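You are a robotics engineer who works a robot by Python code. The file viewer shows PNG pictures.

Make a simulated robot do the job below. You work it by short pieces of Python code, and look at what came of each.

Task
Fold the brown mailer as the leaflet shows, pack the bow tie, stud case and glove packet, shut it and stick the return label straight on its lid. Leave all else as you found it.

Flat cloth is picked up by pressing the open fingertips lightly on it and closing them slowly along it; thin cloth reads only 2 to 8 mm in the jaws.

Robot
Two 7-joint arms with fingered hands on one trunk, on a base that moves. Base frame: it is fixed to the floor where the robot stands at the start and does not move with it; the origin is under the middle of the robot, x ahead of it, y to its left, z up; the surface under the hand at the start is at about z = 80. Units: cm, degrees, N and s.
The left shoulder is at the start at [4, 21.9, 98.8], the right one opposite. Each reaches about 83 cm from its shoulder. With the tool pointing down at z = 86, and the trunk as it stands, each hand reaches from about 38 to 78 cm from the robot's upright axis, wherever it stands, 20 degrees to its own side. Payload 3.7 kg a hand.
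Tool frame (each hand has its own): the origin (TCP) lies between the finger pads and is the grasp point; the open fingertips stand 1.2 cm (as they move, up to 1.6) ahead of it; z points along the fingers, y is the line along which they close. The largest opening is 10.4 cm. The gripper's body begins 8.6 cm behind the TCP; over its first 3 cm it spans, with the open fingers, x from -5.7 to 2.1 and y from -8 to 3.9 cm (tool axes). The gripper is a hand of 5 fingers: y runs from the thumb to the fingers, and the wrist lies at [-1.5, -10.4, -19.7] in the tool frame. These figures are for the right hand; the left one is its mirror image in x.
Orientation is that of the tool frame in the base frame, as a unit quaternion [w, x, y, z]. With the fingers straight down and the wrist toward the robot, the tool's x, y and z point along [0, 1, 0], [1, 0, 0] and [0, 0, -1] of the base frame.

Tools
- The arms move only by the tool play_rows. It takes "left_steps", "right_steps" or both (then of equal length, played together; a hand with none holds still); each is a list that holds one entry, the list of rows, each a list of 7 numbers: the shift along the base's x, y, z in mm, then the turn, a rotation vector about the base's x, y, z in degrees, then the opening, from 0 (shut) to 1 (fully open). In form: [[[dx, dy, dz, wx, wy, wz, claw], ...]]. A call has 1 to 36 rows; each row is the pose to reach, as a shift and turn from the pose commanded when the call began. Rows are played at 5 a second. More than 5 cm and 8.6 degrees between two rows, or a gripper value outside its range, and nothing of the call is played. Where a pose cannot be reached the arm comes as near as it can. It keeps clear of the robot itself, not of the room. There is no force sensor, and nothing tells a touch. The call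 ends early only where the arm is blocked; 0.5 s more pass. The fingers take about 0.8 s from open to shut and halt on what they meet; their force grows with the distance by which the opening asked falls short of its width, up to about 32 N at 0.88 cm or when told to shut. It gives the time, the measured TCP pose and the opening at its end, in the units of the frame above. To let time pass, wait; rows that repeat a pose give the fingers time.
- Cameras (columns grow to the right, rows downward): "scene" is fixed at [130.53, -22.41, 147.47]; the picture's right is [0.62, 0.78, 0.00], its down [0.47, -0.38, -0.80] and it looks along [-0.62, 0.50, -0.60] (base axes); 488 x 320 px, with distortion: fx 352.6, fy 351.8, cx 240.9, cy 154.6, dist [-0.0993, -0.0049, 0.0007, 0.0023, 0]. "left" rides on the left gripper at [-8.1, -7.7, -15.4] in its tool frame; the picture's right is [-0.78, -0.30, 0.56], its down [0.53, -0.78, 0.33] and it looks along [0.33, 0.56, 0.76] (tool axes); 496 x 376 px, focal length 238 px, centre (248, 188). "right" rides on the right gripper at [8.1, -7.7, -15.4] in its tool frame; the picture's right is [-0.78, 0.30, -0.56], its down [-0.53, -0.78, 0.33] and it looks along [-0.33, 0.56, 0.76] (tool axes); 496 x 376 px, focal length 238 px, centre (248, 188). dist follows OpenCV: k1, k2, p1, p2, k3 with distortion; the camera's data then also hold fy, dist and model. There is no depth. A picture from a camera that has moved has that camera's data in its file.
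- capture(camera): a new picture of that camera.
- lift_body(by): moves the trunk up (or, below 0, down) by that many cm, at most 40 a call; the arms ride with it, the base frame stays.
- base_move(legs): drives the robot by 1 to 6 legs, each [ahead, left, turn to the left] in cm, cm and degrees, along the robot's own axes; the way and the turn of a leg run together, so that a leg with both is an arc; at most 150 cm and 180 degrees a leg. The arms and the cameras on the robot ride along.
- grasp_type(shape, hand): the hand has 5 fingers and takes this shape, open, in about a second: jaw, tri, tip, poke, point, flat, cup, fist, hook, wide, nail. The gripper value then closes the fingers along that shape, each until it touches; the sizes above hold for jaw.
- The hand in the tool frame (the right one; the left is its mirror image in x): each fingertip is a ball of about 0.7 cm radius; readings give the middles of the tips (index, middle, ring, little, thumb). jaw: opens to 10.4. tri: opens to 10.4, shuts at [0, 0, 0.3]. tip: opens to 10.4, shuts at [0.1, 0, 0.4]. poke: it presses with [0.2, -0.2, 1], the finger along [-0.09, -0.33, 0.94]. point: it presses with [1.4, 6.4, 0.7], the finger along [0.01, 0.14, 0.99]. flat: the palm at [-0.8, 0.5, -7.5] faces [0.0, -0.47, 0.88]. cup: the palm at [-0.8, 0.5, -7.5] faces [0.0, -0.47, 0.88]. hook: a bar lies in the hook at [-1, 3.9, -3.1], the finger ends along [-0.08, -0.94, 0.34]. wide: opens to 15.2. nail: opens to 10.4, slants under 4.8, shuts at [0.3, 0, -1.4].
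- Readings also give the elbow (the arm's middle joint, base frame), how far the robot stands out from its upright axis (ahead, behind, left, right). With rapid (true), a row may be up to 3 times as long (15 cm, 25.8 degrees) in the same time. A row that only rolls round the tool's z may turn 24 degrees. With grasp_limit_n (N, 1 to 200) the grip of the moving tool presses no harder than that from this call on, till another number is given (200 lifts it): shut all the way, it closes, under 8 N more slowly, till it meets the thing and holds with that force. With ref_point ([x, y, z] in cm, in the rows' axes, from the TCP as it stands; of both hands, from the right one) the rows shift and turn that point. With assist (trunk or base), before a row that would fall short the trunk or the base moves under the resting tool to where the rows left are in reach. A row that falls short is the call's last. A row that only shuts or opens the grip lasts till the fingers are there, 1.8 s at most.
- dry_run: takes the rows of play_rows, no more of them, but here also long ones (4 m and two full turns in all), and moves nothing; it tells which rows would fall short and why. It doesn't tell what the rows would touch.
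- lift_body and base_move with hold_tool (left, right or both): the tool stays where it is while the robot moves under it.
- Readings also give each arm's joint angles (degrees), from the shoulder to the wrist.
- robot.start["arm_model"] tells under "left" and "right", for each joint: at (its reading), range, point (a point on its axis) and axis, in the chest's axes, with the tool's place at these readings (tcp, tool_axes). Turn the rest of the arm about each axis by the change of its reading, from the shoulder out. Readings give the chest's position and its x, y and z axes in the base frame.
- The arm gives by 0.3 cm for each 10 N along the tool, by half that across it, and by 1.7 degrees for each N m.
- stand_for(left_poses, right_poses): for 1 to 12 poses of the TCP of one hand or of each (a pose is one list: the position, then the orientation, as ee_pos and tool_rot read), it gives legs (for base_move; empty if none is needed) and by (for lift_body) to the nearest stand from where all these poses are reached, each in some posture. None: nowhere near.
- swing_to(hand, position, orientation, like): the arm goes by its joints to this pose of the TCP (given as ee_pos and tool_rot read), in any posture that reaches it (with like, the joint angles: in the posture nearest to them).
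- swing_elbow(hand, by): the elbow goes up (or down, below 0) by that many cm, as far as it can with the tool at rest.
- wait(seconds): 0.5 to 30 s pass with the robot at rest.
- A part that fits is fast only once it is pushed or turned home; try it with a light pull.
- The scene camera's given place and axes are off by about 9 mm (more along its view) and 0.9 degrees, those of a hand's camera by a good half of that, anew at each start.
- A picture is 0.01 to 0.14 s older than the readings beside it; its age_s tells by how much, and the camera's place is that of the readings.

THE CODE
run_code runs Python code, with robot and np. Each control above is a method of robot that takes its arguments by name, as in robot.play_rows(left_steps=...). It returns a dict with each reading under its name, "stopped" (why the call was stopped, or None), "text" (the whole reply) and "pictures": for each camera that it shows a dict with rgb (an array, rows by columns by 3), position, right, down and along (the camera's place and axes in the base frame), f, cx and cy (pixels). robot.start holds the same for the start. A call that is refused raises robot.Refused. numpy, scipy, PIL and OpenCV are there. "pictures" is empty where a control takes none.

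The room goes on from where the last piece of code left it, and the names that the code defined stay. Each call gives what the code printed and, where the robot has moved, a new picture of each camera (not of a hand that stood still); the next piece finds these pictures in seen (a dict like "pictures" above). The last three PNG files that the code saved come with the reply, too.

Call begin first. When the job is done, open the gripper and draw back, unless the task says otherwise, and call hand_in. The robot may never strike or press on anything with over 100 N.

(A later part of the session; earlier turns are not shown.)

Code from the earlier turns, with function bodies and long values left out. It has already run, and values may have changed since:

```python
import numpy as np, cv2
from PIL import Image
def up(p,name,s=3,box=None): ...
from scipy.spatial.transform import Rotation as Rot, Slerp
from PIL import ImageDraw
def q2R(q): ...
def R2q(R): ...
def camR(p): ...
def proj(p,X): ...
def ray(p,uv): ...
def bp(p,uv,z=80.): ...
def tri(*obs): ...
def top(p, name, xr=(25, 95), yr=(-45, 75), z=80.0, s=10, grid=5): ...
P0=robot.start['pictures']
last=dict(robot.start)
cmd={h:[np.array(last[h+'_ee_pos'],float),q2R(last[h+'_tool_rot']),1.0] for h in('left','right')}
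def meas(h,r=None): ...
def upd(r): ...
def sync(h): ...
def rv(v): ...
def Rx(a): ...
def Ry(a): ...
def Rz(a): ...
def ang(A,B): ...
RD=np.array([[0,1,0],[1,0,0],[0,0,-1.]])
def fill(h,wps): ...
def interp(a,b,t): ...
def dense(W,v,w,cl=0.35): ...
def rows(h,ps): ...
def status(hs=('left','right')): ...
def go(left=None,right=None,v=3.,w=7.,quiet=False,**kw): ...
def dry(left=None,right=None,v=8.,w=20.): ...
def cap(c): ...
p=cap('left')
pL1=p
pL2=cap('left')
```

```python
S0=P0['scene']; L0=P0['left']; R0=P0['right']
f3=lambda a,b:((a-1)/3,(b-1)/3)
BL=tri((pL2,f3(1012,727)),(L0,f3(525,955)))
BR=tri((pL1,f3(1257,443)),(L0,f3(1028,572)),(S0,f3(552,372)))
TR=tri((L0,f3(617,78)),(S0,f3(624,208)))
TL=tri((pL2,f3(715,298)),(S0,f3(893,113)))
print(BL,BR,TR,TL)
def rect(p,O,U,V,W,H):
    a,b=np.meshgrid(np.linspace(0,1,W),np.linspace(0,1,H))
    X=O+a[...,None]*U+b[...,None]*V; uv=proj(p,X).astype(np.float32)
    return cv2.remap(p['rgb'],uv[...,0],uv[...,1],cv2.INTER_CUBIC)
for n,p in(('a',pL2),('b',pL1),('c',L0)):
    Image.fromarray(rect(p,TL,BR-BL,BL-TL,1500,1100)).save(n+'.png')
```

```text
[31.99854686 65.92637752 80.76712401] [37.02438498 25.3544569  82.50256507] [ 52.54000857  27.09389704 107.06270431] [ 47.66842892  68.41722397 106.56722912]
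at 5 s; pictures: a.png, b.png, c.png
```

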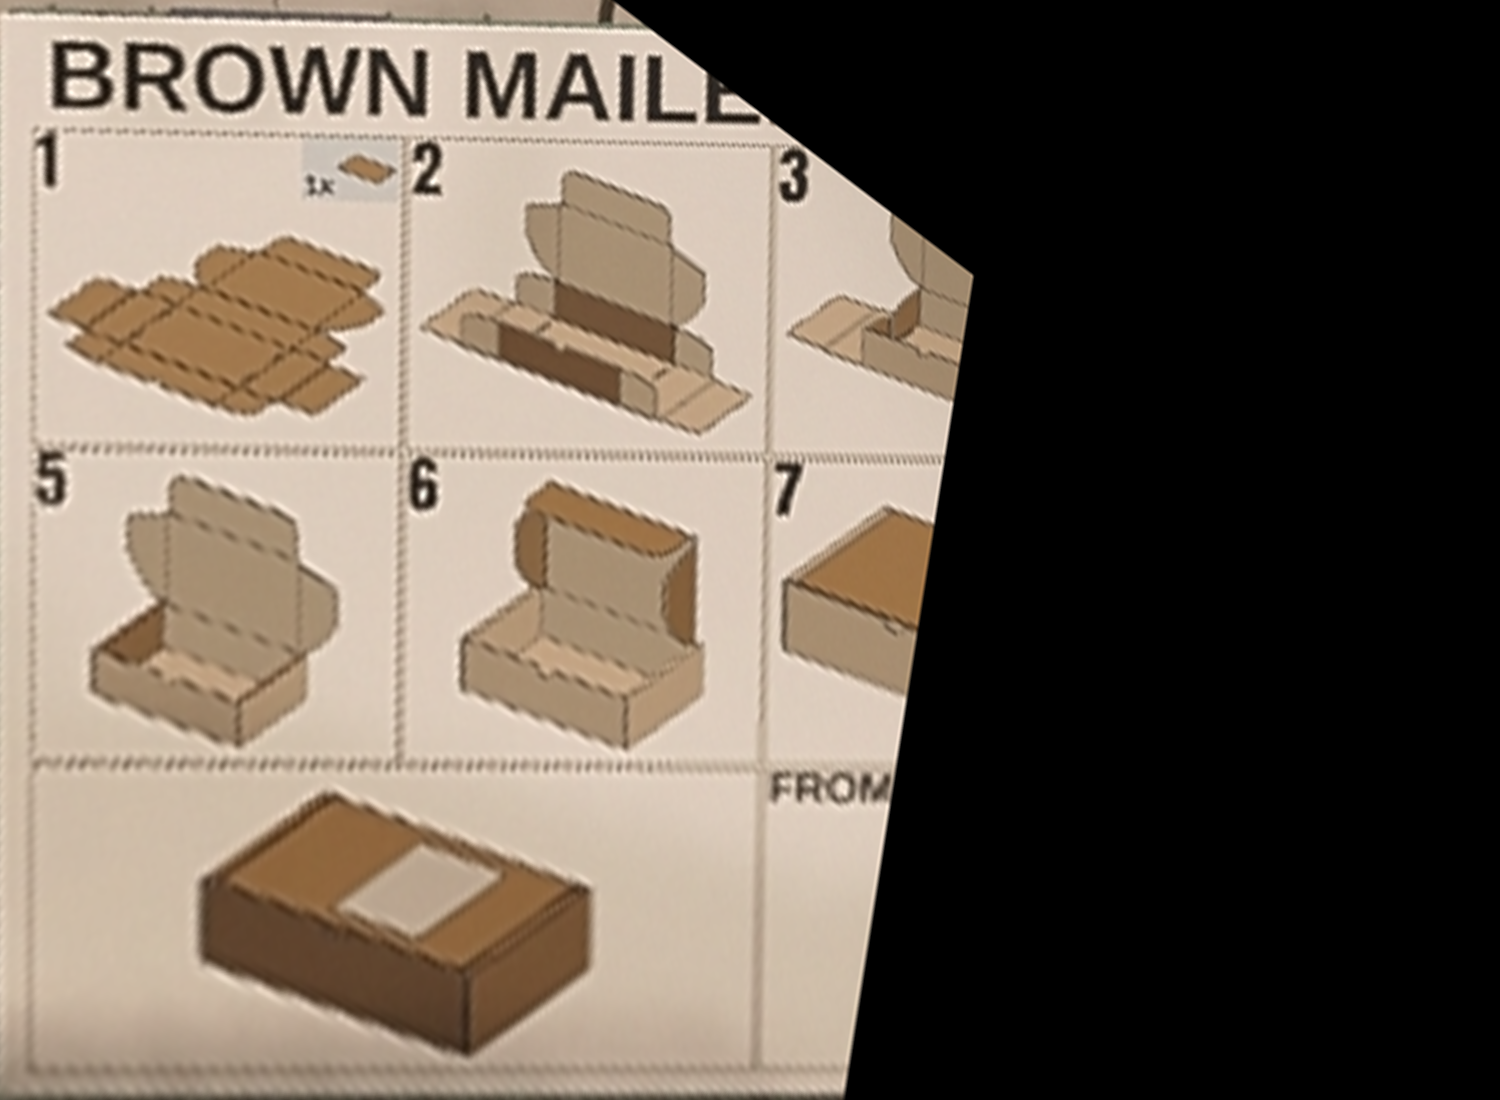

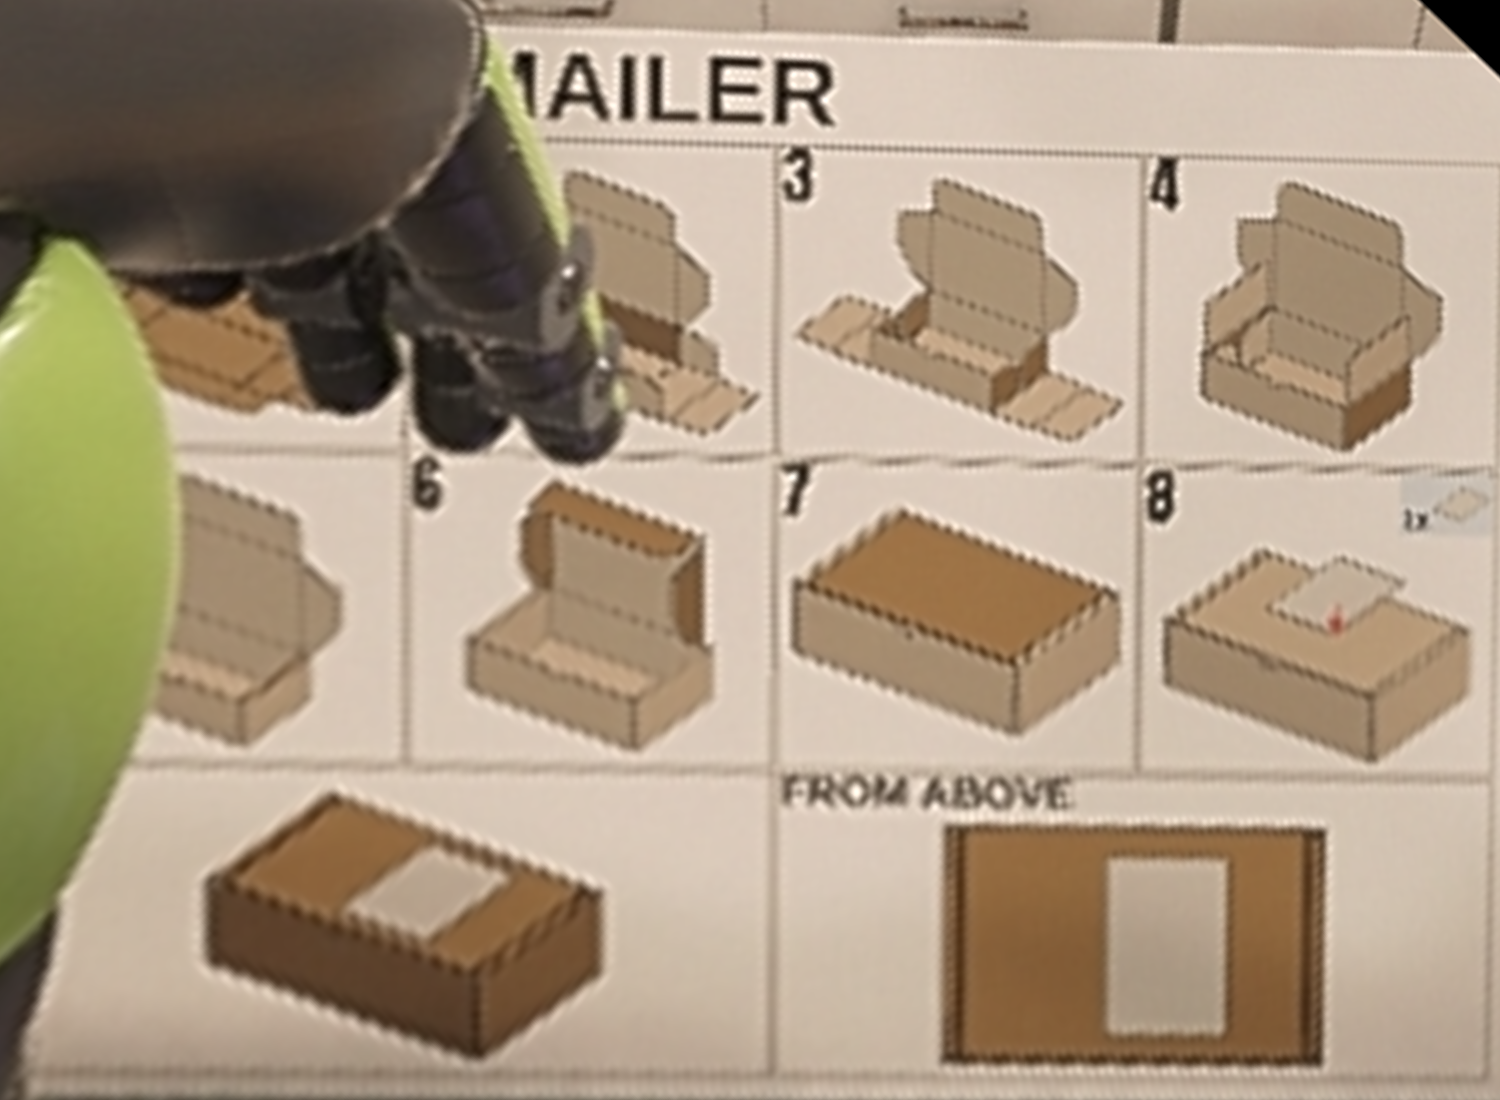

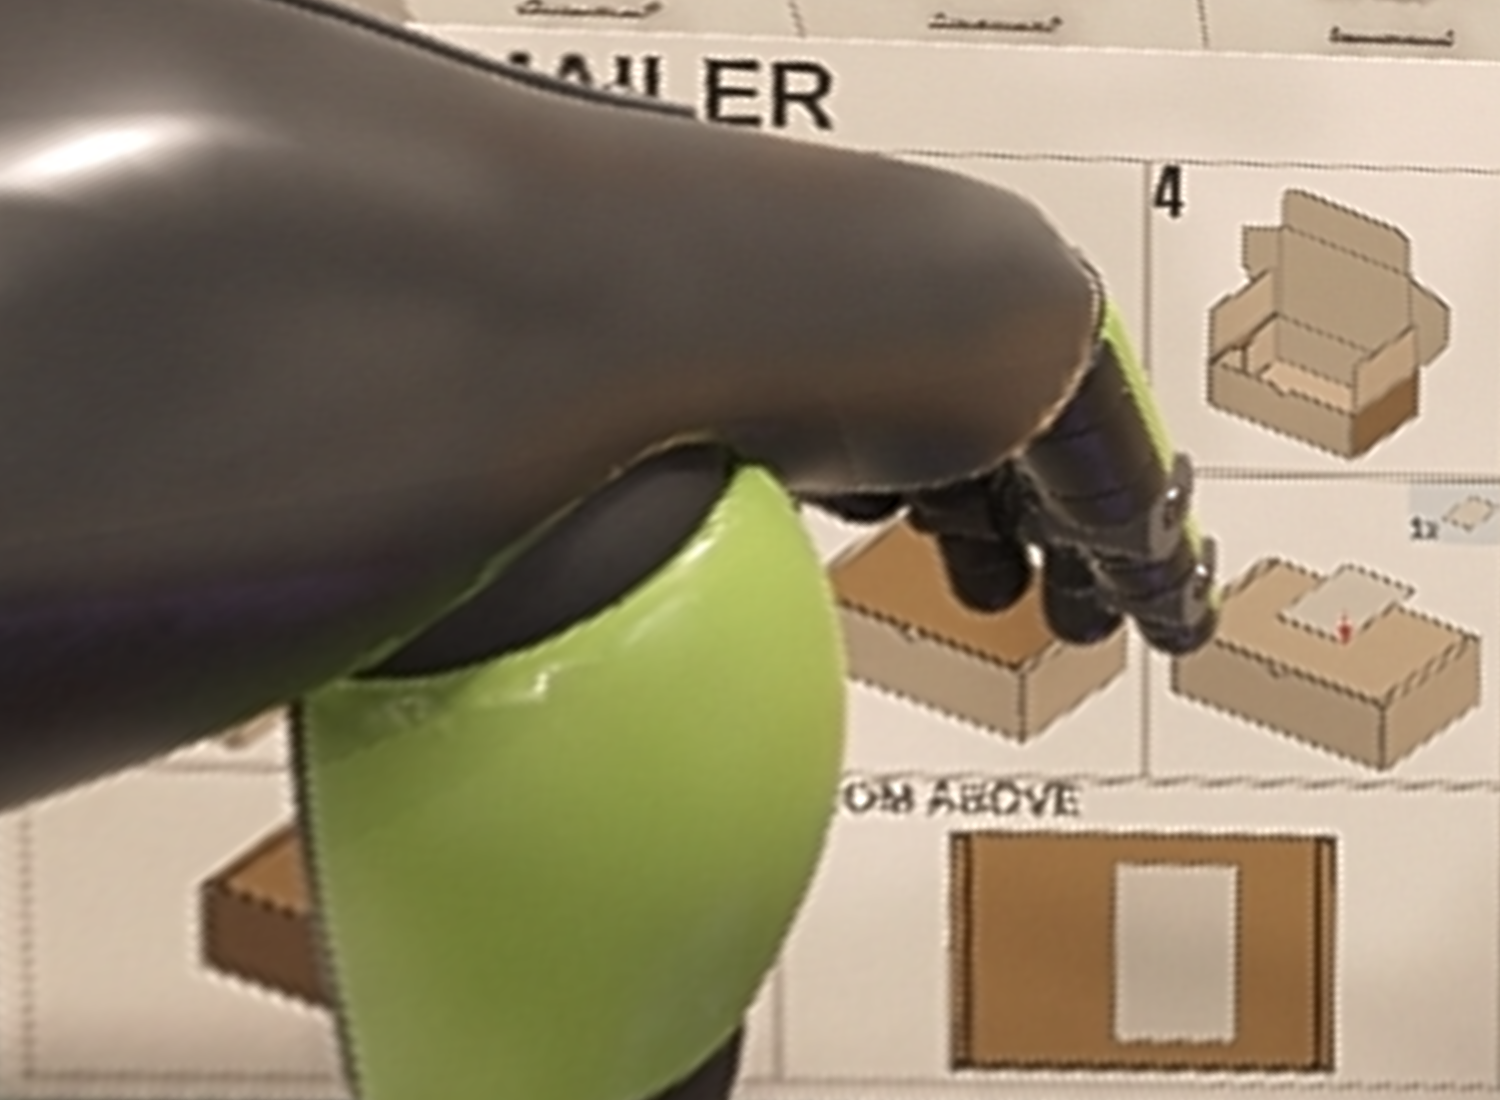

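```python
CAL={'left':[],'right':[]}
def snap(h):
    r=robot.capture(camera=h); upd({k:v for k,v in r.items() if k!='pictures'}); p=r['pictures'][h]
    p['tool']=meas(h); return p
go(right=[([42,-15,104],RD)],left=[([25,46,112],RD)])
go(left=[([28,25,112],RD),([42,14,104],RD)])
for h in CAL: CAL[h].append(snap(h))
up(CAL['left'][-1],'a.png',2);up(CAL['right'][-1],'b.png',2)
print(robot.capture(camera='scene').keys())
```

```text
left pos [ 25.26  45.95 112.05] err [ 0.26 -0.05  0.05] rot err 0.4 gap 10.38 J [45.4, 115.1, 5.8, 97.9, 117.4, -100.3, 9.8] elb [-4.23, 50.6, 109.87]
right pos [ 41.99 -15.19 104.16] err [-0.01 -0.19  0.16] rot err 0.2 gap 10.31 J [121.2, 43.9, -76.2, 111.5, -90.3, 100.7, -113.0] elb [24.37, -42.34, 111.93]
left pos [ 42.09  13.85 104.21] err [ 0.09 -0.15  0.21] rot err 0.4 gap 10.38 J [-24.8, 141.9, 61.1, 111.1, 107.6, -72.8, 64.6] elb [15.87, 40.12, 121.81]
dict_keys(['stopped', 'text', 'taken', 'pictures'])
at 11 s; pictures: scene, right, left, a.png, b.png
```

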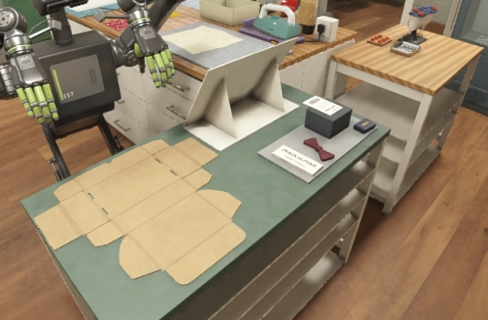

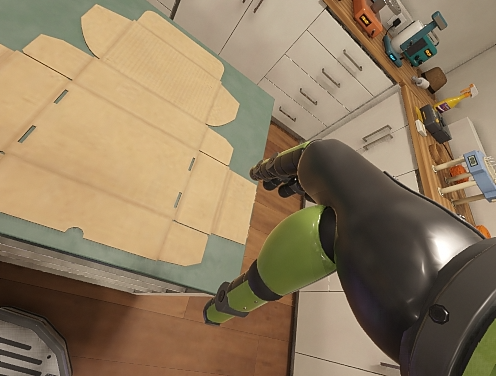

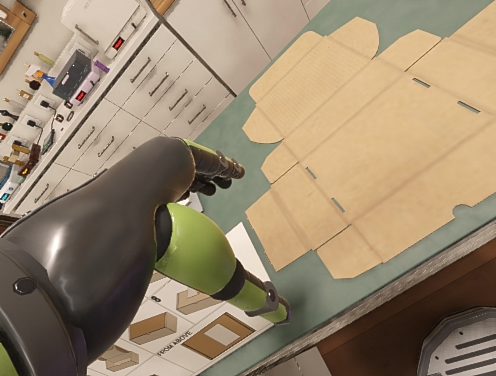

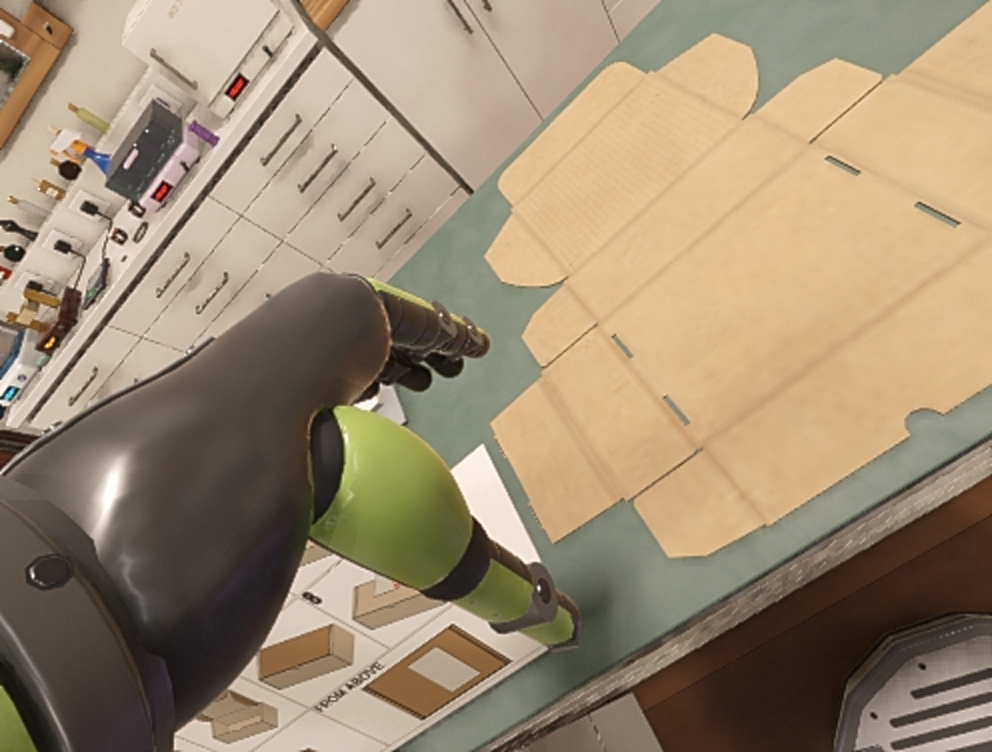

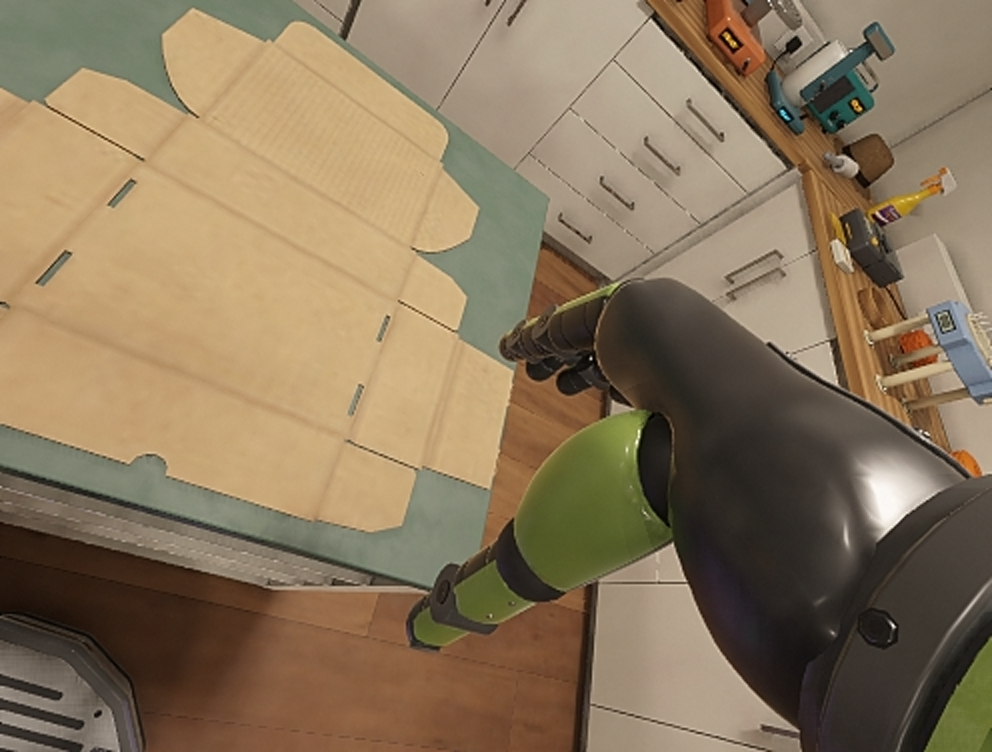

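```python
def mir(p,R):
    M=np.diag([1,-1,1.]); return np.array(p,float)*[1,-1,1], M@R@np.diag([-1,1,1.])
poses=[([48,14,94],RD),([55,14,97],Rz(-30)@RD),([50,13,100],Rz(-60)@RD),([58,14,100],Rz(-25)@Ry(-20)@RD),([48,12,96],Rz(-20)@Rx(-20)@RD),([60,15,92],Ry(-15)@Rz(-10)@RD),([45,14,98],Rz(15)@RD),([45,14,104],RD)]
for p_,R_ in poses:
    ok=go(left=[(p_,R_)],right=[mir(p_,R_)],quiet=True)
    robot.wait(seconds=0.5)
    upd(robot.wait(seconds=0.5))
    for h in CAL: CAL[h].append(snap(h))
    print(ok,last['left_elbow'],last['right_elbow'],last['robot x, y, heading'])
for h,n in(('left','a'),('right','b')):
    ims=[p['rgb'] for p in CAL[h]]
    Image.fromarray(np.vstack([np.hstack(ims[i*3:i*3+3]) for i in range(3)])).save(n+'.png')
```

```text
True [22.2, 40.54, 117.18] [27.06, -42.28, 107.3] [-0.1, -0.07, 0.1]
True [25.07, 40.05, 113.85] [28.49, -41.2, 105.84] [-0.1, -0.07, 0.1]
True [24.86, 42.01, 112.65] [29.23, -40.85, 102.66] [-0.1, -0.07, 0.1]
True [23.96, 41.41, 114.35] [28.96, -41.65, 100.84] [-0.1, -0.07, 0.1]
True [22.41, 43.33, 113.22] [27.82, -42.54, 100.36] [-0.1, -0.07, 0.1]
True [27.73, 37.97, 112.73] [30.56, -39.19, 99.21] [-0.1, -0.07, 0.1]
True [25.06, 37.82, 116.36] [29.72, -38.16, 108.96] [-0.1, -0.07, 0.1]
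True [23.42, 39.11, 117.19] [26.8, -39.04, 112.97] [-0.1, -0.07, 0.1]
at 33 s; pictures: scene, right, left, a.png, b.png
```

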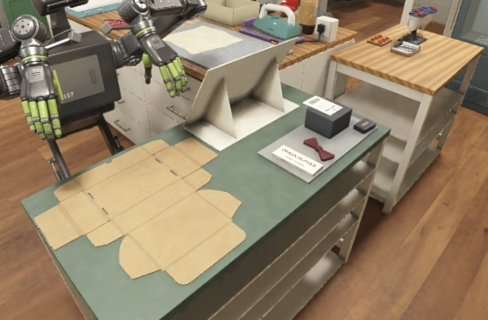

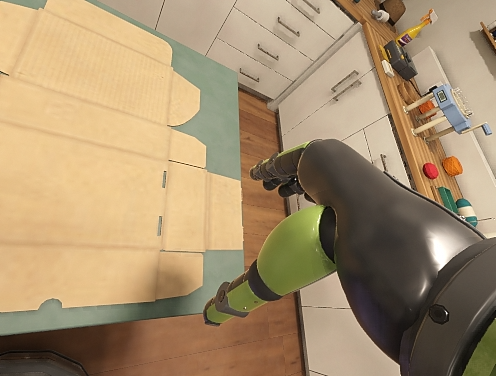

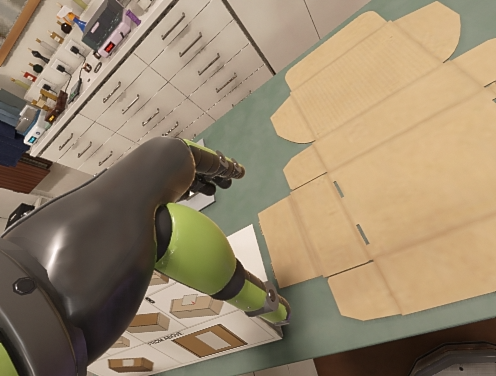

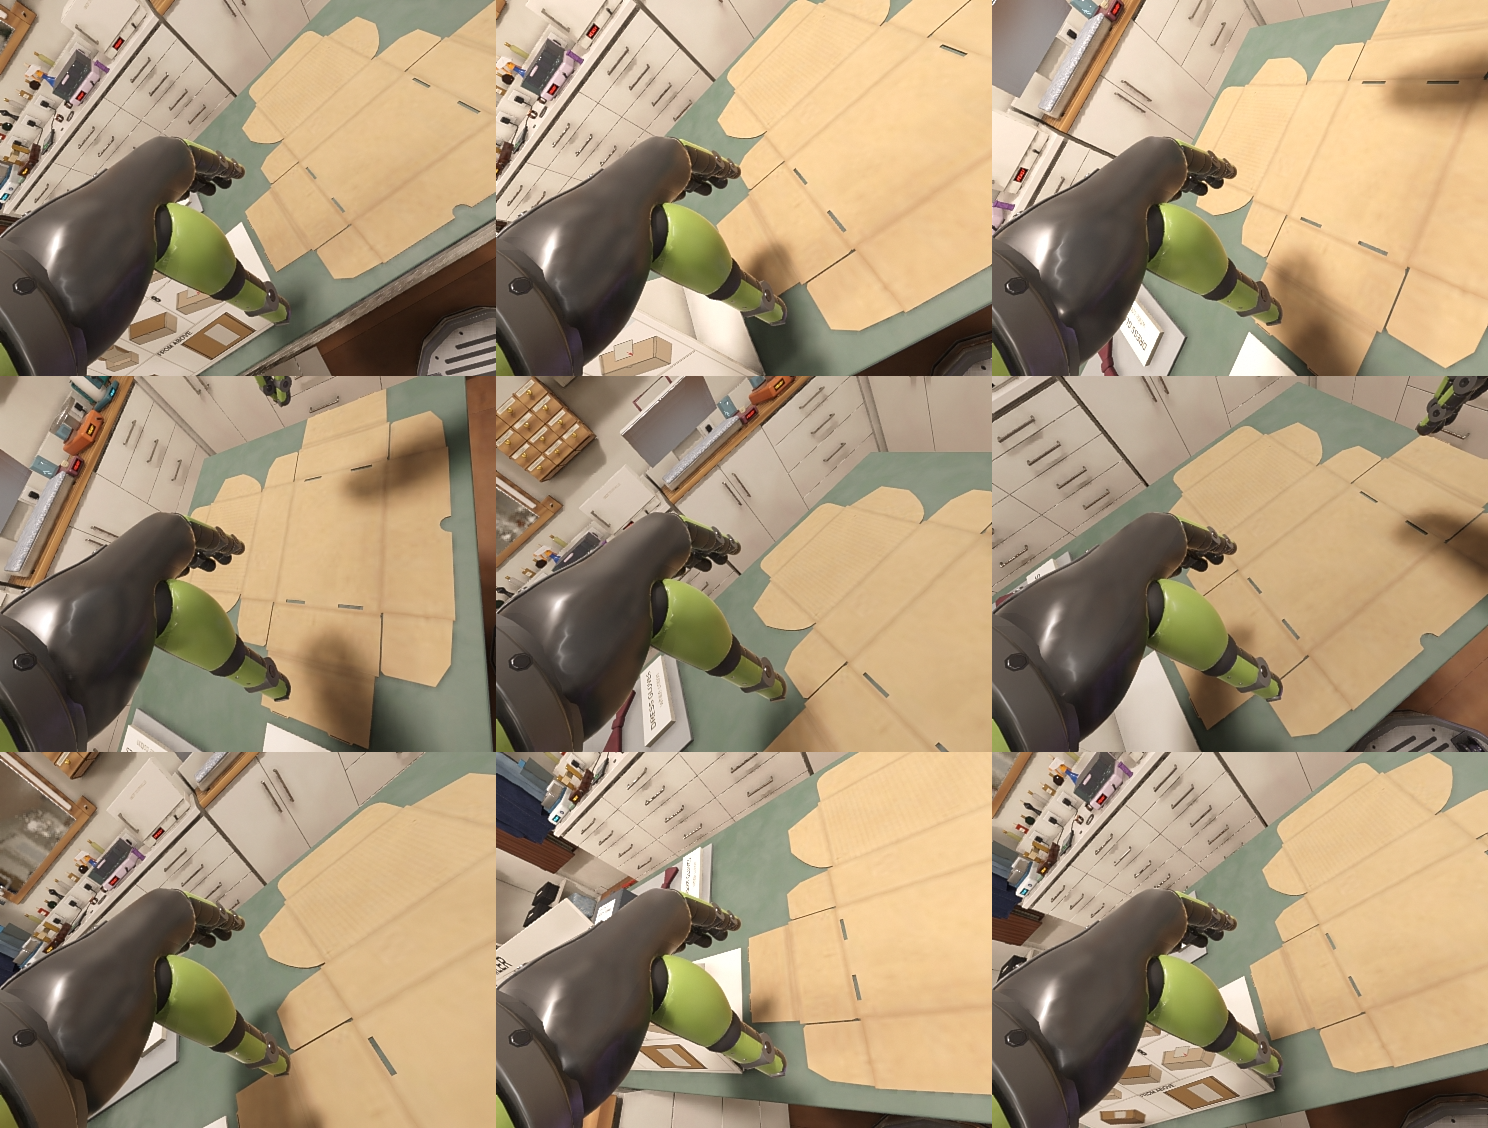

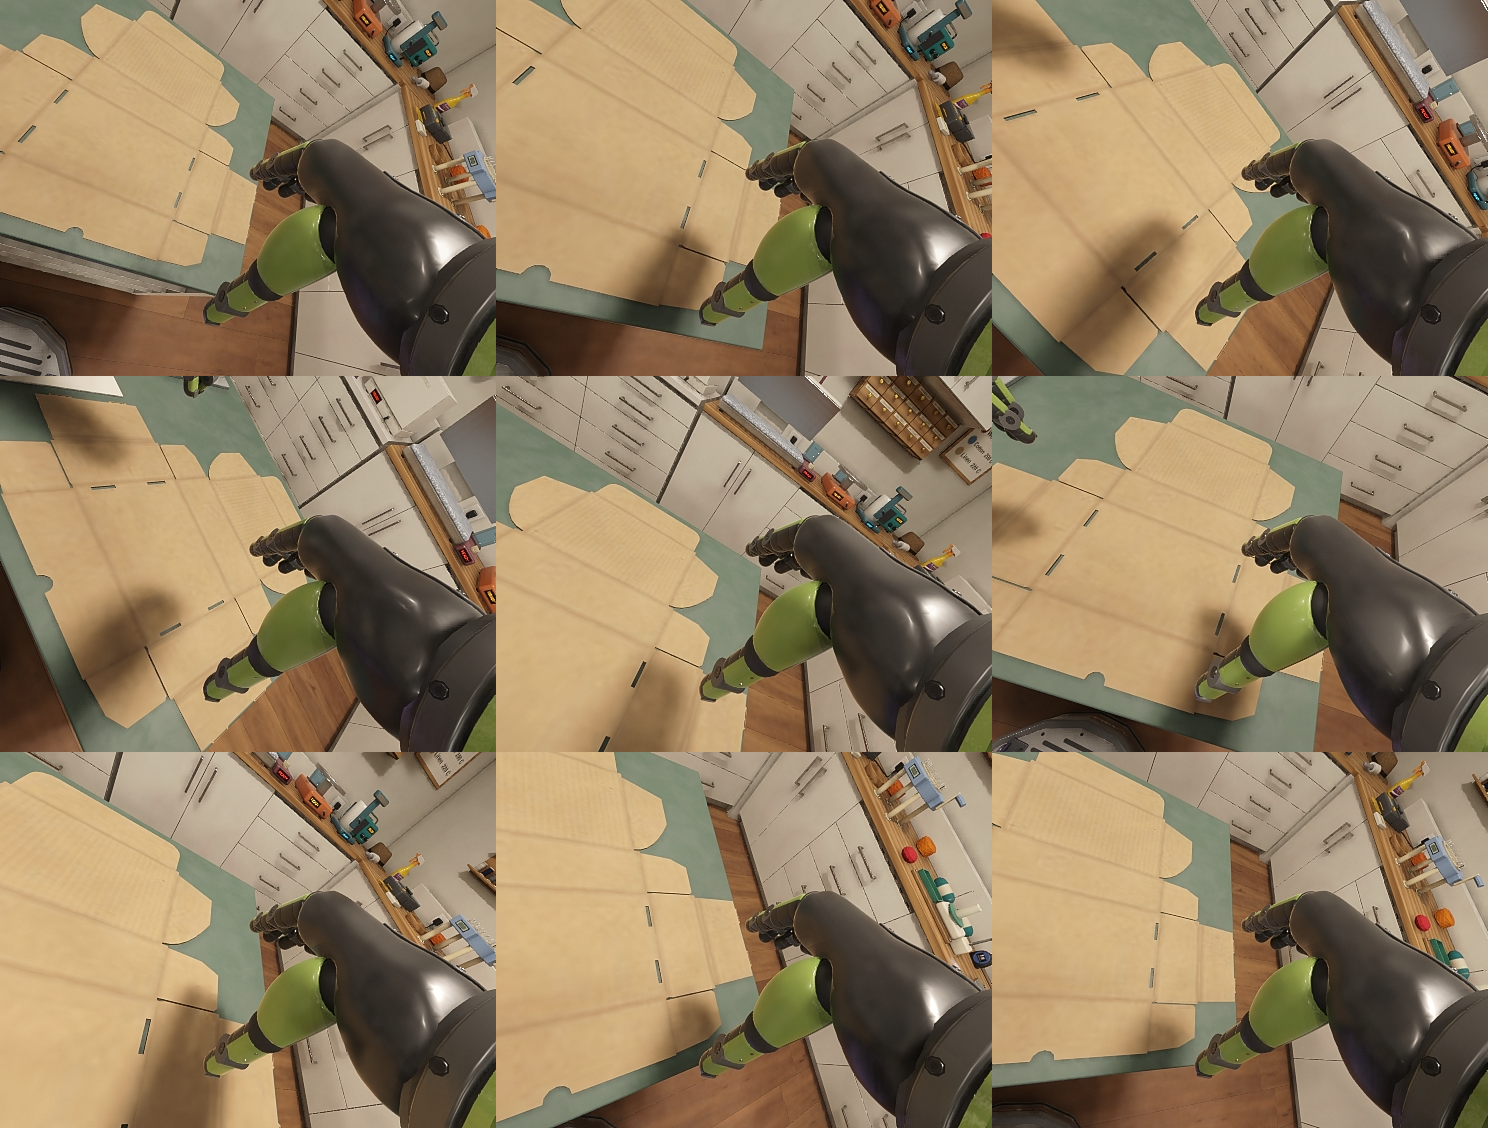

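```python
status()
print(last['text'])
for h in CAL:
    for p,(p_,R_) in zip(CAL[h][1:],poses):
        if h=='right': p_,R_=mir(p_,R_)
        print(h,(p['tool'][0]-p_).round(2),np.degrees(Rot.from_matrix(p['tool'][1]@R_.T).as_rotvec()).round(1))
```

```text
left pos [ 47.05  14.35 102.84] err [ 2.05  0.35 -1.16] rot err 12.2 gap 10.38 J [-45.5, 143.4, 79.1, 103.0, 92.3, -89.4, 75.6] elb [23.42, 39.11, 117.19]
right pos [ 47.67 -14.67 102.61] err [ 2.67 -0.67 -1.39] rot err 15.9 gap 10.38 J [121.5, 36.4, -84.7, 102.3, -96.9, 101.8, -101.9] elb [26.8, -39.04, 112.97]
taken
left [-0.12  0.04  0.  ] [-0.2  0.3 -0.2]
left [-0.06 -0.2  -0.03] [-0.2  0.  -0.2]
left [ 2.06  0.37 -1.13] [-0.1 -0.  12.1]
left [ 2.01  0.32 -1.1 ] [-3.7  1.6 11.2]
left [ 2.02  0.21 -1.23] [ 1.2  3.8 11.3]
left [ 2.11  0.29 -1.22] [-3.3  0.1 12. ]
left [ 2.05  0.23 -1.23] [-0.2  0.1 11.8]
left [ 2.05  0.35 -1.16] [-0.2  0.2 12.2]
right [ 0.02 -0.39  0.12] [-0.2  0.   0.1]
right [ 0.12 -0.05  0.02] [-0.   0.2 -0.3]
right [ 2.56 -0.6  -1.63] [ -0.1   0.1 -15.8]
right [ 2.57 -0.7  -1.46] [  4.8   2.3 -14.8]
right [ 2.71 -0.76 -1.34] [ -2.    4.9 -14.8]
right [ 2.79 -0.77 -1.63] [  4.3  -0.1 -15. ]
right [ 2.85 -0.62 -1.63] [  0.1  -0.1 -15.8]
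right [ 2.67 -0.67 -1.39] [  0.2   0.  -15.9]
at 33 s; pictures: none, as the robot has not moved
```

```python
for h in cmd: sync(h)
STD=set(robot.start.keys())|{'left joints allow a turn about the tool\'s z of','right joints allow a turn about the tool\'s z of'}
go(left=[([55,14,97],Rz(-30)@RD)],right=[mir([55,14,97],Rz(-30)@RD)])
D=dense({'left':[([50,13,100],Rz(-60)@RD)],'right':[mir([50,13,100],Rz(-60)@RD)]},3,7)
r=upd(robot.play_rows(left_steps=[rows('left',D['left'])],right_steps=[rows('right',D['right'])]))
print(len(D['left']),r['text']); print({k:v for k,v in r.items() if k not in STD})
```

```text
left pos [55.03 13.9  96.91] err [ 0.03 -0.1  -0.09] rot err 0.4 gap 10.38 J [-56.4, 140.3, 74.0, 89.5, 103.5, -61.2, 19.6] elb [25.79, 40.7, 112.51]
right pos [ 54.92 -13.83  96.9 ] err [-0.08  0.17 -0.1 ] rot err 0.4 gap 10.38 J [105.9, 40.6, -79.6, 89.7, -90.9, 75.6, -158.3] elb [28.28, -40.88, 105.85]
5 time_s: 36.0
left_ee_pos: [51.98, 13.22, 98.84]
left_tool_rot: [0.0, 0.933, 0.359, 0.001]
left_finger_gap: 10.38
left_shape: jaw
left_fingertips: [[-0.63, 5.77, 0.27], [1.06, 5.88, 0.37], [2.8, 5.97, 0.02], [4.25, 5.74, -1.92], [-0.06, -5.92, 0.23]]
left_joint angles: [-55.5, 138.3, 76.3, 89.1, 116.1, -63.1, -1.7]
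left_elbow: [24.81, 41.59, 112.35]
right_ee_pos: [52.7, -13.58, 98.21]
right_tool_rot: [-0.002, 0.389, 0.921, 0.001]
right_finger_gap: 10.38
right_shape: jaw
right_fingertips: [[0.63, 5.83, 0.31], [-1.07, 5.8, 0.38], [-2.79, 5.9, 0.01], [-4.27, 5.63, -1.93], [0.0, -5.87, 0.14]]
right_joint angles: [97.7, 39.7, -64.5, 89.4, -88.6, 83.4, -172.5]
right_elbow: [29.09, -40.78, 103.21]
right hand out of reach, approached as far as the arm can: row 3 (row 3: joint 7 at its end (1 is at the shoulder); short by 0.7 cm and 4.0 degrees)
left joints allow a turn about the tool's z of: [40.0, -60.0]
right joints allow a turn about the tool's z of: [150.0, 0.0]
trunk travel left (down, up): [-22.5, 24.6]
robot x, y, heading: [-0.1, -0.07, 0.1]
stands out: [60.8, 42.7, 48.9, 48.5]
chest position: [0.16, 0.15, 98.79]
chest axes: [[1.0, 0.0, -0.0018], [0.0, 1.0, -0.0001], [0.0018, 0.0001, 1.0]]
{'right hand out of reach, approached as far as the arm can': 'row 3 (row 3: joint 7 at its end (1 is at the shoulder); short by 0.7 cm and 4.0 degrees)'}
at 36 s; pictures: scene, right, left
```

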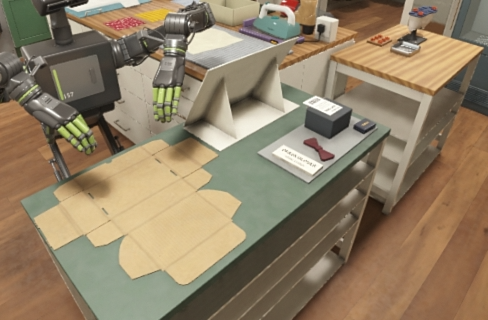

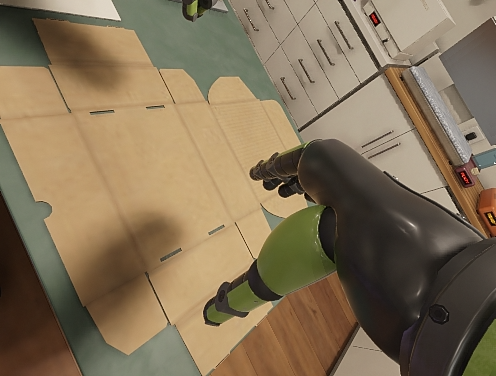

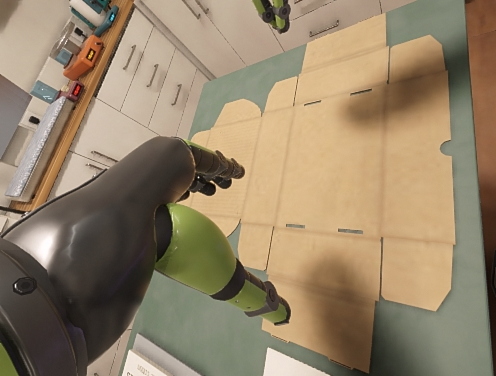

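```python
import re
for h in cmd: sync(h)
def go(left=None,right=None,v=3.,w=7.,quiet=False,cl=0.35,**kw):
    W={h:x for h,x in(('left',left),('right',right)) if x is not None}
    D=dense(W,v,w,cl); return play(D,quiet,**kw)
def play(D,quiet=False,**kw):
    n=len(next(iter(D.values())))
    for i in range(0,n,36):
        a={h+'_steps':[rows(h,D[h][i:i+36])] for h in D}
        r=upd(robot.play_rows(**a,**kw))
        ex={k:v for k,v in r.items() if k not in STD}
        if ex: print('NOTE',ex)
        bad=[k for k in ex if 'reach' in k or 'short' in k or 'block' in k]
        if r['stopped'] or bad:
            print('STOPPED',r['stopped'],'chunk',i,'of',n)
            m=re.search(r'row (\d+)',str([ex[k] for k in bad])+str(r['stopped']))
            k=int(m.group(1))-1 if m else -1
            for h in D: cmd[h]=list(D[h][i:i+36][k])
            status(D)
            for h in D:
                if r['stopped'] or any(h in b for b in bad): sync(h)
            return False
        for h in D: cmd[h]=list(D[h][i:i+36][-1])
    if not quiet: status(D)
    return True
for h in CAL: CAL[h].append(snap(h))
CAL['left']+= [L0]; CAL['right']+=[R0]
# hand masks
masks={}
for h in CAL:
    st=np.std([cv2.GaussianBlur(p['rgb'],(5,5),0).astype(float)/p['rgb'].mean() for p in CAL[h]],0).mean(-1)
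    m=np.ones((376,496),np.uint8)*255
    poly=np.array([[0,225],[165,128],[215,140],[252,165],[250,190],[235,215],[245,260],[300,300],[295,335],[265,335],[160,280],[145,320],[95,376],[0,376]])
    if h=='right': poly[:,0]=495-poly[:,0]
    cv2.fillPoly(m,[poly],0); masks[h]=m
views=[(h,p) for h in CAL for p in CAL[h]]
sift=cv2.SIFT_create(contrastThreshold=0.02)
F=[]
for h,p in views:
    g=cv2.resize(cv2.cvtColor(p['rgb'],cv2.COLOR_RGB2GRAY),None,fx=2,fy=2,interpolation=cv2.INTER_CUBIC)
    k,d=sift.detectAndCompute(g,cv2.resize(masks[h],None,fx=2,fy=2))
    F.append((np.array([(np.array(x.pt)-0.25-0.5)/2 for x in k]),d))
print([len(f[0]) for f in F])
def rays(p,uv):
    d=np.c_[(uv[:,0]-p['cx'])/p['f'],(uv[:,1]-p['cy'])/p['f'],np.ones(len(uv))]@camR(p); return d/np.linalg.norm(d,axis=1)[:,None]
bf=cv2.BFMatcher(); M=[]
for i in range(len(views)):
    for j in range(i+1,len(views)):
        b=views[j][1]['position']-views[i][1]['position']
        if np.linalg.norm(b)<2: continue
        mm=[a for a,c in bf.knnMatch(F[i][1],F[j][1],k=2) if a.distance<0.7*c.distance]
        if len(mm)<5: continue
        a=F[i][0][[m.queryIdx for m in mm]]; c=F[j][0][[m.trainIdx for m in mm]]
        d1=rays(views[i][1],a); d2=rays(views[j][1],c); n=np.cross(b,d1); n/=np.linalg.norm(n,axis=1)[:,None]
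        ok=np.abs((n*d2).sum(1))<0.035
        if ok.sum()>=4: M.append((i,j,a[ok],c[ok]))
print(len(M),sum(len(m[2]) for m in M))
```

```text
[3545, 2428, 2117, 2202, 2389, 2155, 2171, 2164, 2978, 2178, 3975, 3193, 2387, 2355, 2749, 3387, 2065, 2554, 2738, 2551, 2708, 3386]
216 8437
at 36 s; pictures: none, as the robot has not moved
```

```python
from scipy.optimize import least_squares
def corr(p,x):
    q=dict(p); Rc=camR(p); q['position']=np.array(p['position'])+x[3:6]@Rc
    Rn=Rot.from_rotvec(np.radians(x[:3])).as_matrix()@Rc
    q['right'],q['down'],q['along']=Rn; return q
nv=len(views)
def resid(x,perview=True):
    V=[]
    for k,(h,p) in enumerate(views):
        y=x[:6] if h=='left' else x[6:12]
        if perview: y=y+x[12+6*k:18+6*k]
        V.append(corr(p,y))
    out=[]
    for i,j,a,c in M:
        b=V[j]['position']-V[i]['position']; d1=rays(V[i],a); d2=rays(V[j],c)
        n1=np.cross(b,d1); n2=np.cross(b,d2); e=(n1*d2).sum(1)/np.sqrt((n1**2).sum(1)+(n2**2).sum(1))
        out.append(e*238/0.3)
    out.append(x[:12]/0.5)
    if perview: out.append(x[12:]/0.04)
    return np.concatenate(out)
s=least_squares(lambda x:resid(x,False),np.zeros(12),loss='cauchy'); print(s.x.round(3),np.median(np.abs(s.fun))*0.3)
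e=resid(s.x,False); k=0; M2=[]
for i,j,a,c in M:
    ok=np.abs(e[k:k+len(a)])<4; k+=len(a)
    if ok.sum()>2: M2.append((i,j,a[ok],c[ok]))
M=M2
s2=least_squares(resid,np.r_[s.x,np.zeros(6*nv)],loss='soft_l1',max_nfev=15); print(s2.x[:12].round(3),np.median(np.abs(s2.fun))*0.3, s2.x[12:].reshape(-1,6).std(0))
print(np.sqrt(np.diag(np.linalg.inv(s2.jac.T@s2.jac)))[:12].round(3))
```

```text
[ 0.098  0.18   0.014  0.035  0.24   0.153 -0.236 -0.329 -0.016  0.2
  0.257  0.001] 0.2781803743625704
[ 0.011  0.237  0.003 -0.035  0.24   0.126 -0.217 -0.417  0.     0.198
  0.186 -0.074] 0.10177802528904446 [0.06799852 0.04421775 0.07624784 0.03529139 0.03640192 0.05313085]
[0.046 0.04  0.053 0.05  0.045 0.061 0.044 0.042 0.054 0.048 0.046 0.062]
at 36 s; pictures: none, as the robot has not moved
```

```python
CX={'left':s2.x[:6].copy(),'right':s2.x[6:12].copy(),'scene':np.zeros(6)}
VV=[(h,corr(p,CX[h]+s2.x[12+6*k:18+6*k])) for k,(h,p) in enumerate(views)]
def topm(h,p,xr,yr,z,s):
    im=top(p,None,xr,yr,z,s,0).astype(np.float32)
    q=dict(p); q['rgb']=np.dstack([masks[h]]*3) if h in masks else np.full(p['rgb'].shape,255,np.uint8)
    m=cv2.erode(top(q,None,xr,yr,z,s,0)[...,0],np.ones((5,5)))>250
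    return im,m
def hp(im): 
    g=np.log(im[...,0]+20); return cv2.GaussianBlur(g,(0,0),1)-cv2.GaussianBlur(g,(0,0),4)
for nm,xr,yr in(('slotsL',(46,61),(7,13)),('slotsR',(48,64),(-15,-9)),('notch',(38.5,44),(-8,2)),('lidL',(68,84),(12,22)),('tuck',(84,90),(-10,15)),('sideL',(44,60),(22,26.5))):
    sc=[]; zs=np.arange(79.0,82.01,0.1)
    for z in zs:
        T=[topm(h,p,xr,yr,z,10) for h,p in VV]
        A=np.array([np.where(m,hp(im),np.nan) for im,m in T if m.mean()>0.95])
        sc.append(np.nanmean(np.nanmean(A,0)**2))
    print(nm,len(A),zs[np.argmax(sc)].round(2))
```

```text
slotsL 12 80.5
slotsR 11 80.4
notch 7 80.4
lidL 9 80.3
tuck 10 80.5
sideL 2 80.4
at 36 s; pictures: none, as the robot has not moved
```

```python
def drawgrid(im,xr,yr,s,grid):
    I=Image.fromarray(np.clip(im,0,255).astype(np.uint8)); d=ImageDraw.Draw(I,'RGBA')
    for x in np.arange(np.ceil(xr[0]/grid)*grid,xr[1],grid):
        v=(xr[1]-x)*s; d.line([(0,v),(I.width,v)],fill=(0,0,255,40)); d.text((2,v),'%g'%x,fill=(255,0,0,255))
    for y in np.arange(np.ceil(yr[0]/grid)*grid,yr[1],grid):
        u=(yr[1]-y)*s; d.line([(u,0),(u,I.height)],fill=(0,0,255,40)); d.text((u+2,2),'%g'%y,fill=(255,0,0,255))
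    return I
xr,yr,s=(33,95),(-33,31),20
acc=0;wt=0
xs=xr[1]-(np.arange(int((xr[1]-xr[0])*s))+.5)/s; ys=yr[1]-(np.arange(int((yr[1]-yr[0])*s))+.5)/s
XX=np.stack(list(np.meshgrid(xs,ys,indexing='ij'))+[np.full((len(xs),len(ys)),80.4)],-1)
for h,p in VV:
    im,m=topm(h,p,xr,yr,80.4,s); w=m*np.linalg.norm(XX-p['position'],axis=-1)**-6*1e9
    w=w*np.clip(cv2.distanceTransform(m.astype(np.uint8),cv2.DIST_L2,3)/40,0,1)
    acc=acc+im*w[...,None]; wt=wt+w
MAP=acc/(wt[...,None]+1e-9)
drawgrid(MAP,xr,yr,s,5).save('a.png')
```

```text
at 36 s; pictures: a.png
```

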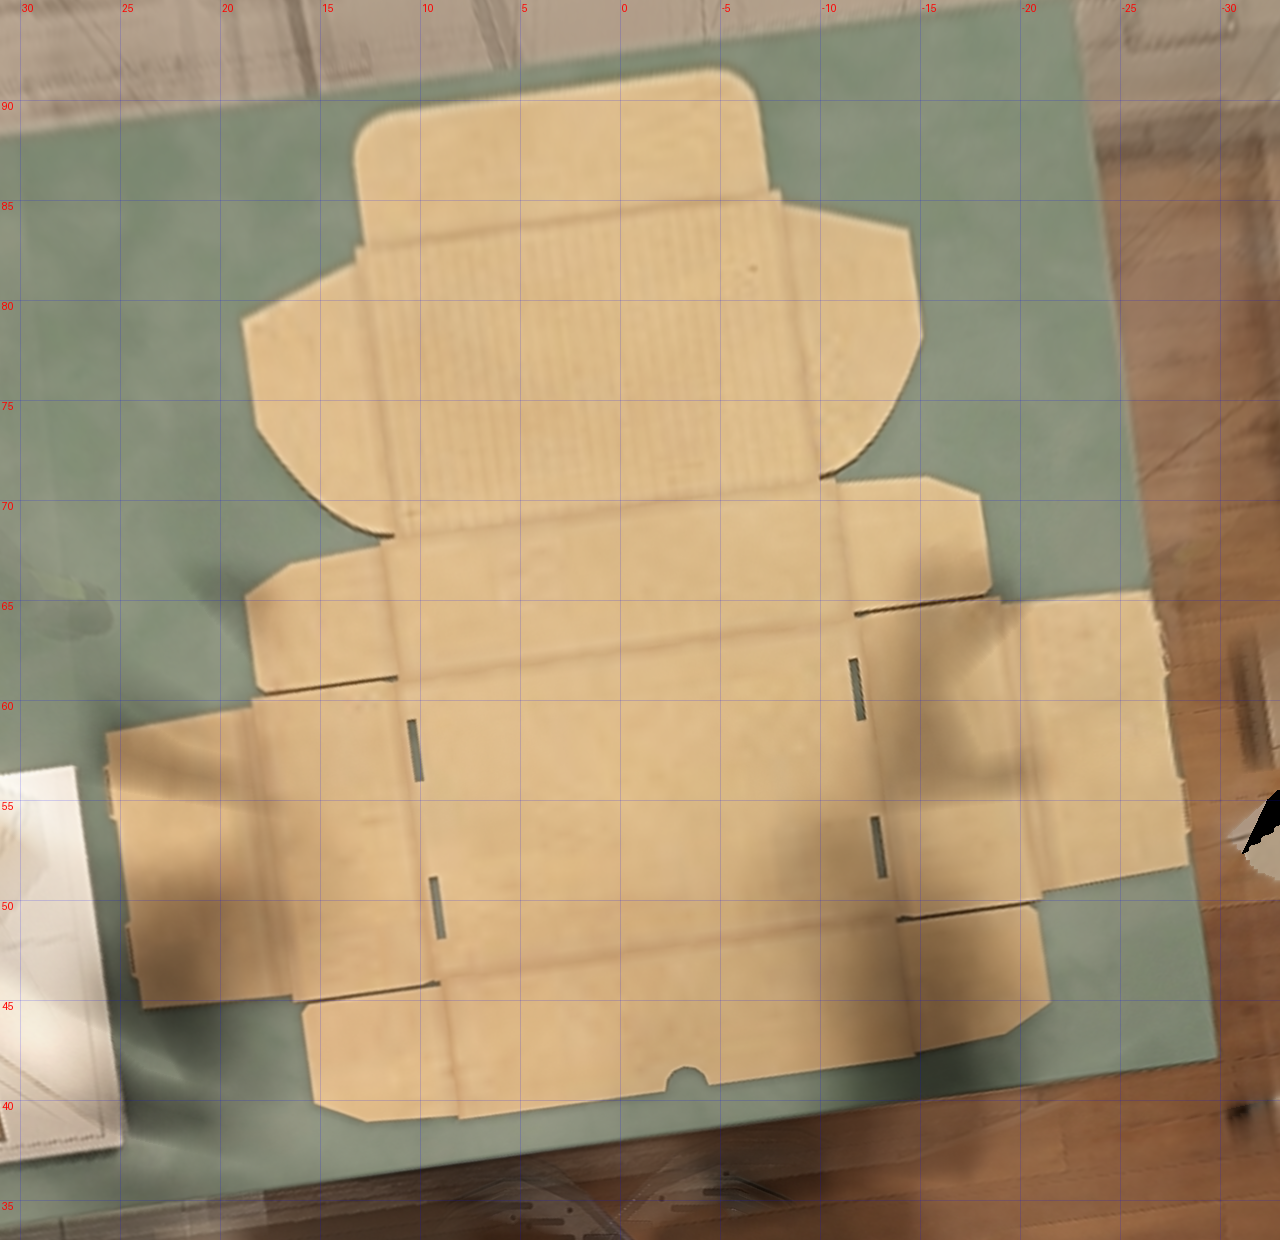

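```python
BX={'o':np.array([55.06,-1.35,80.4]),'a':7.85}
def W(u,v=None,w=None):
    X=np.array([u,v,w],float) if v is not None else np.asarray(u,float)
    return X@Rz(BX['a']).T+BX['o']
def Bx(X): return (np.asarray(X,float)-BX['o'])@Rz(BX['a'])
ur,vr,s=(-18,38),(-30,30),24
us=ur[1]-(np.arange(int((ur[1]-ur[0])*s))+.5)/s; vs=vr[1]-(np.arange(int((vr[1]-vr[0])*s))+.5)/s
UU=W(np.stack(list(np.meshgrid(us,vs,indexing='ij'))+[np.zeros((len(us),len(vs)))],-1))
im=cv2.remap(MAP.astype(np.float32),((yr[1]-UU[...,1])*20-.5).astype(np.float32),((xr[1]-UU[...,0])*20-.5).astype(np.float32),cv2.INTER_CUBIC)
drawgrid(im,ur,vr,s,2).save('a.png')
```

```text
at 36 s; pictures: a.png
```

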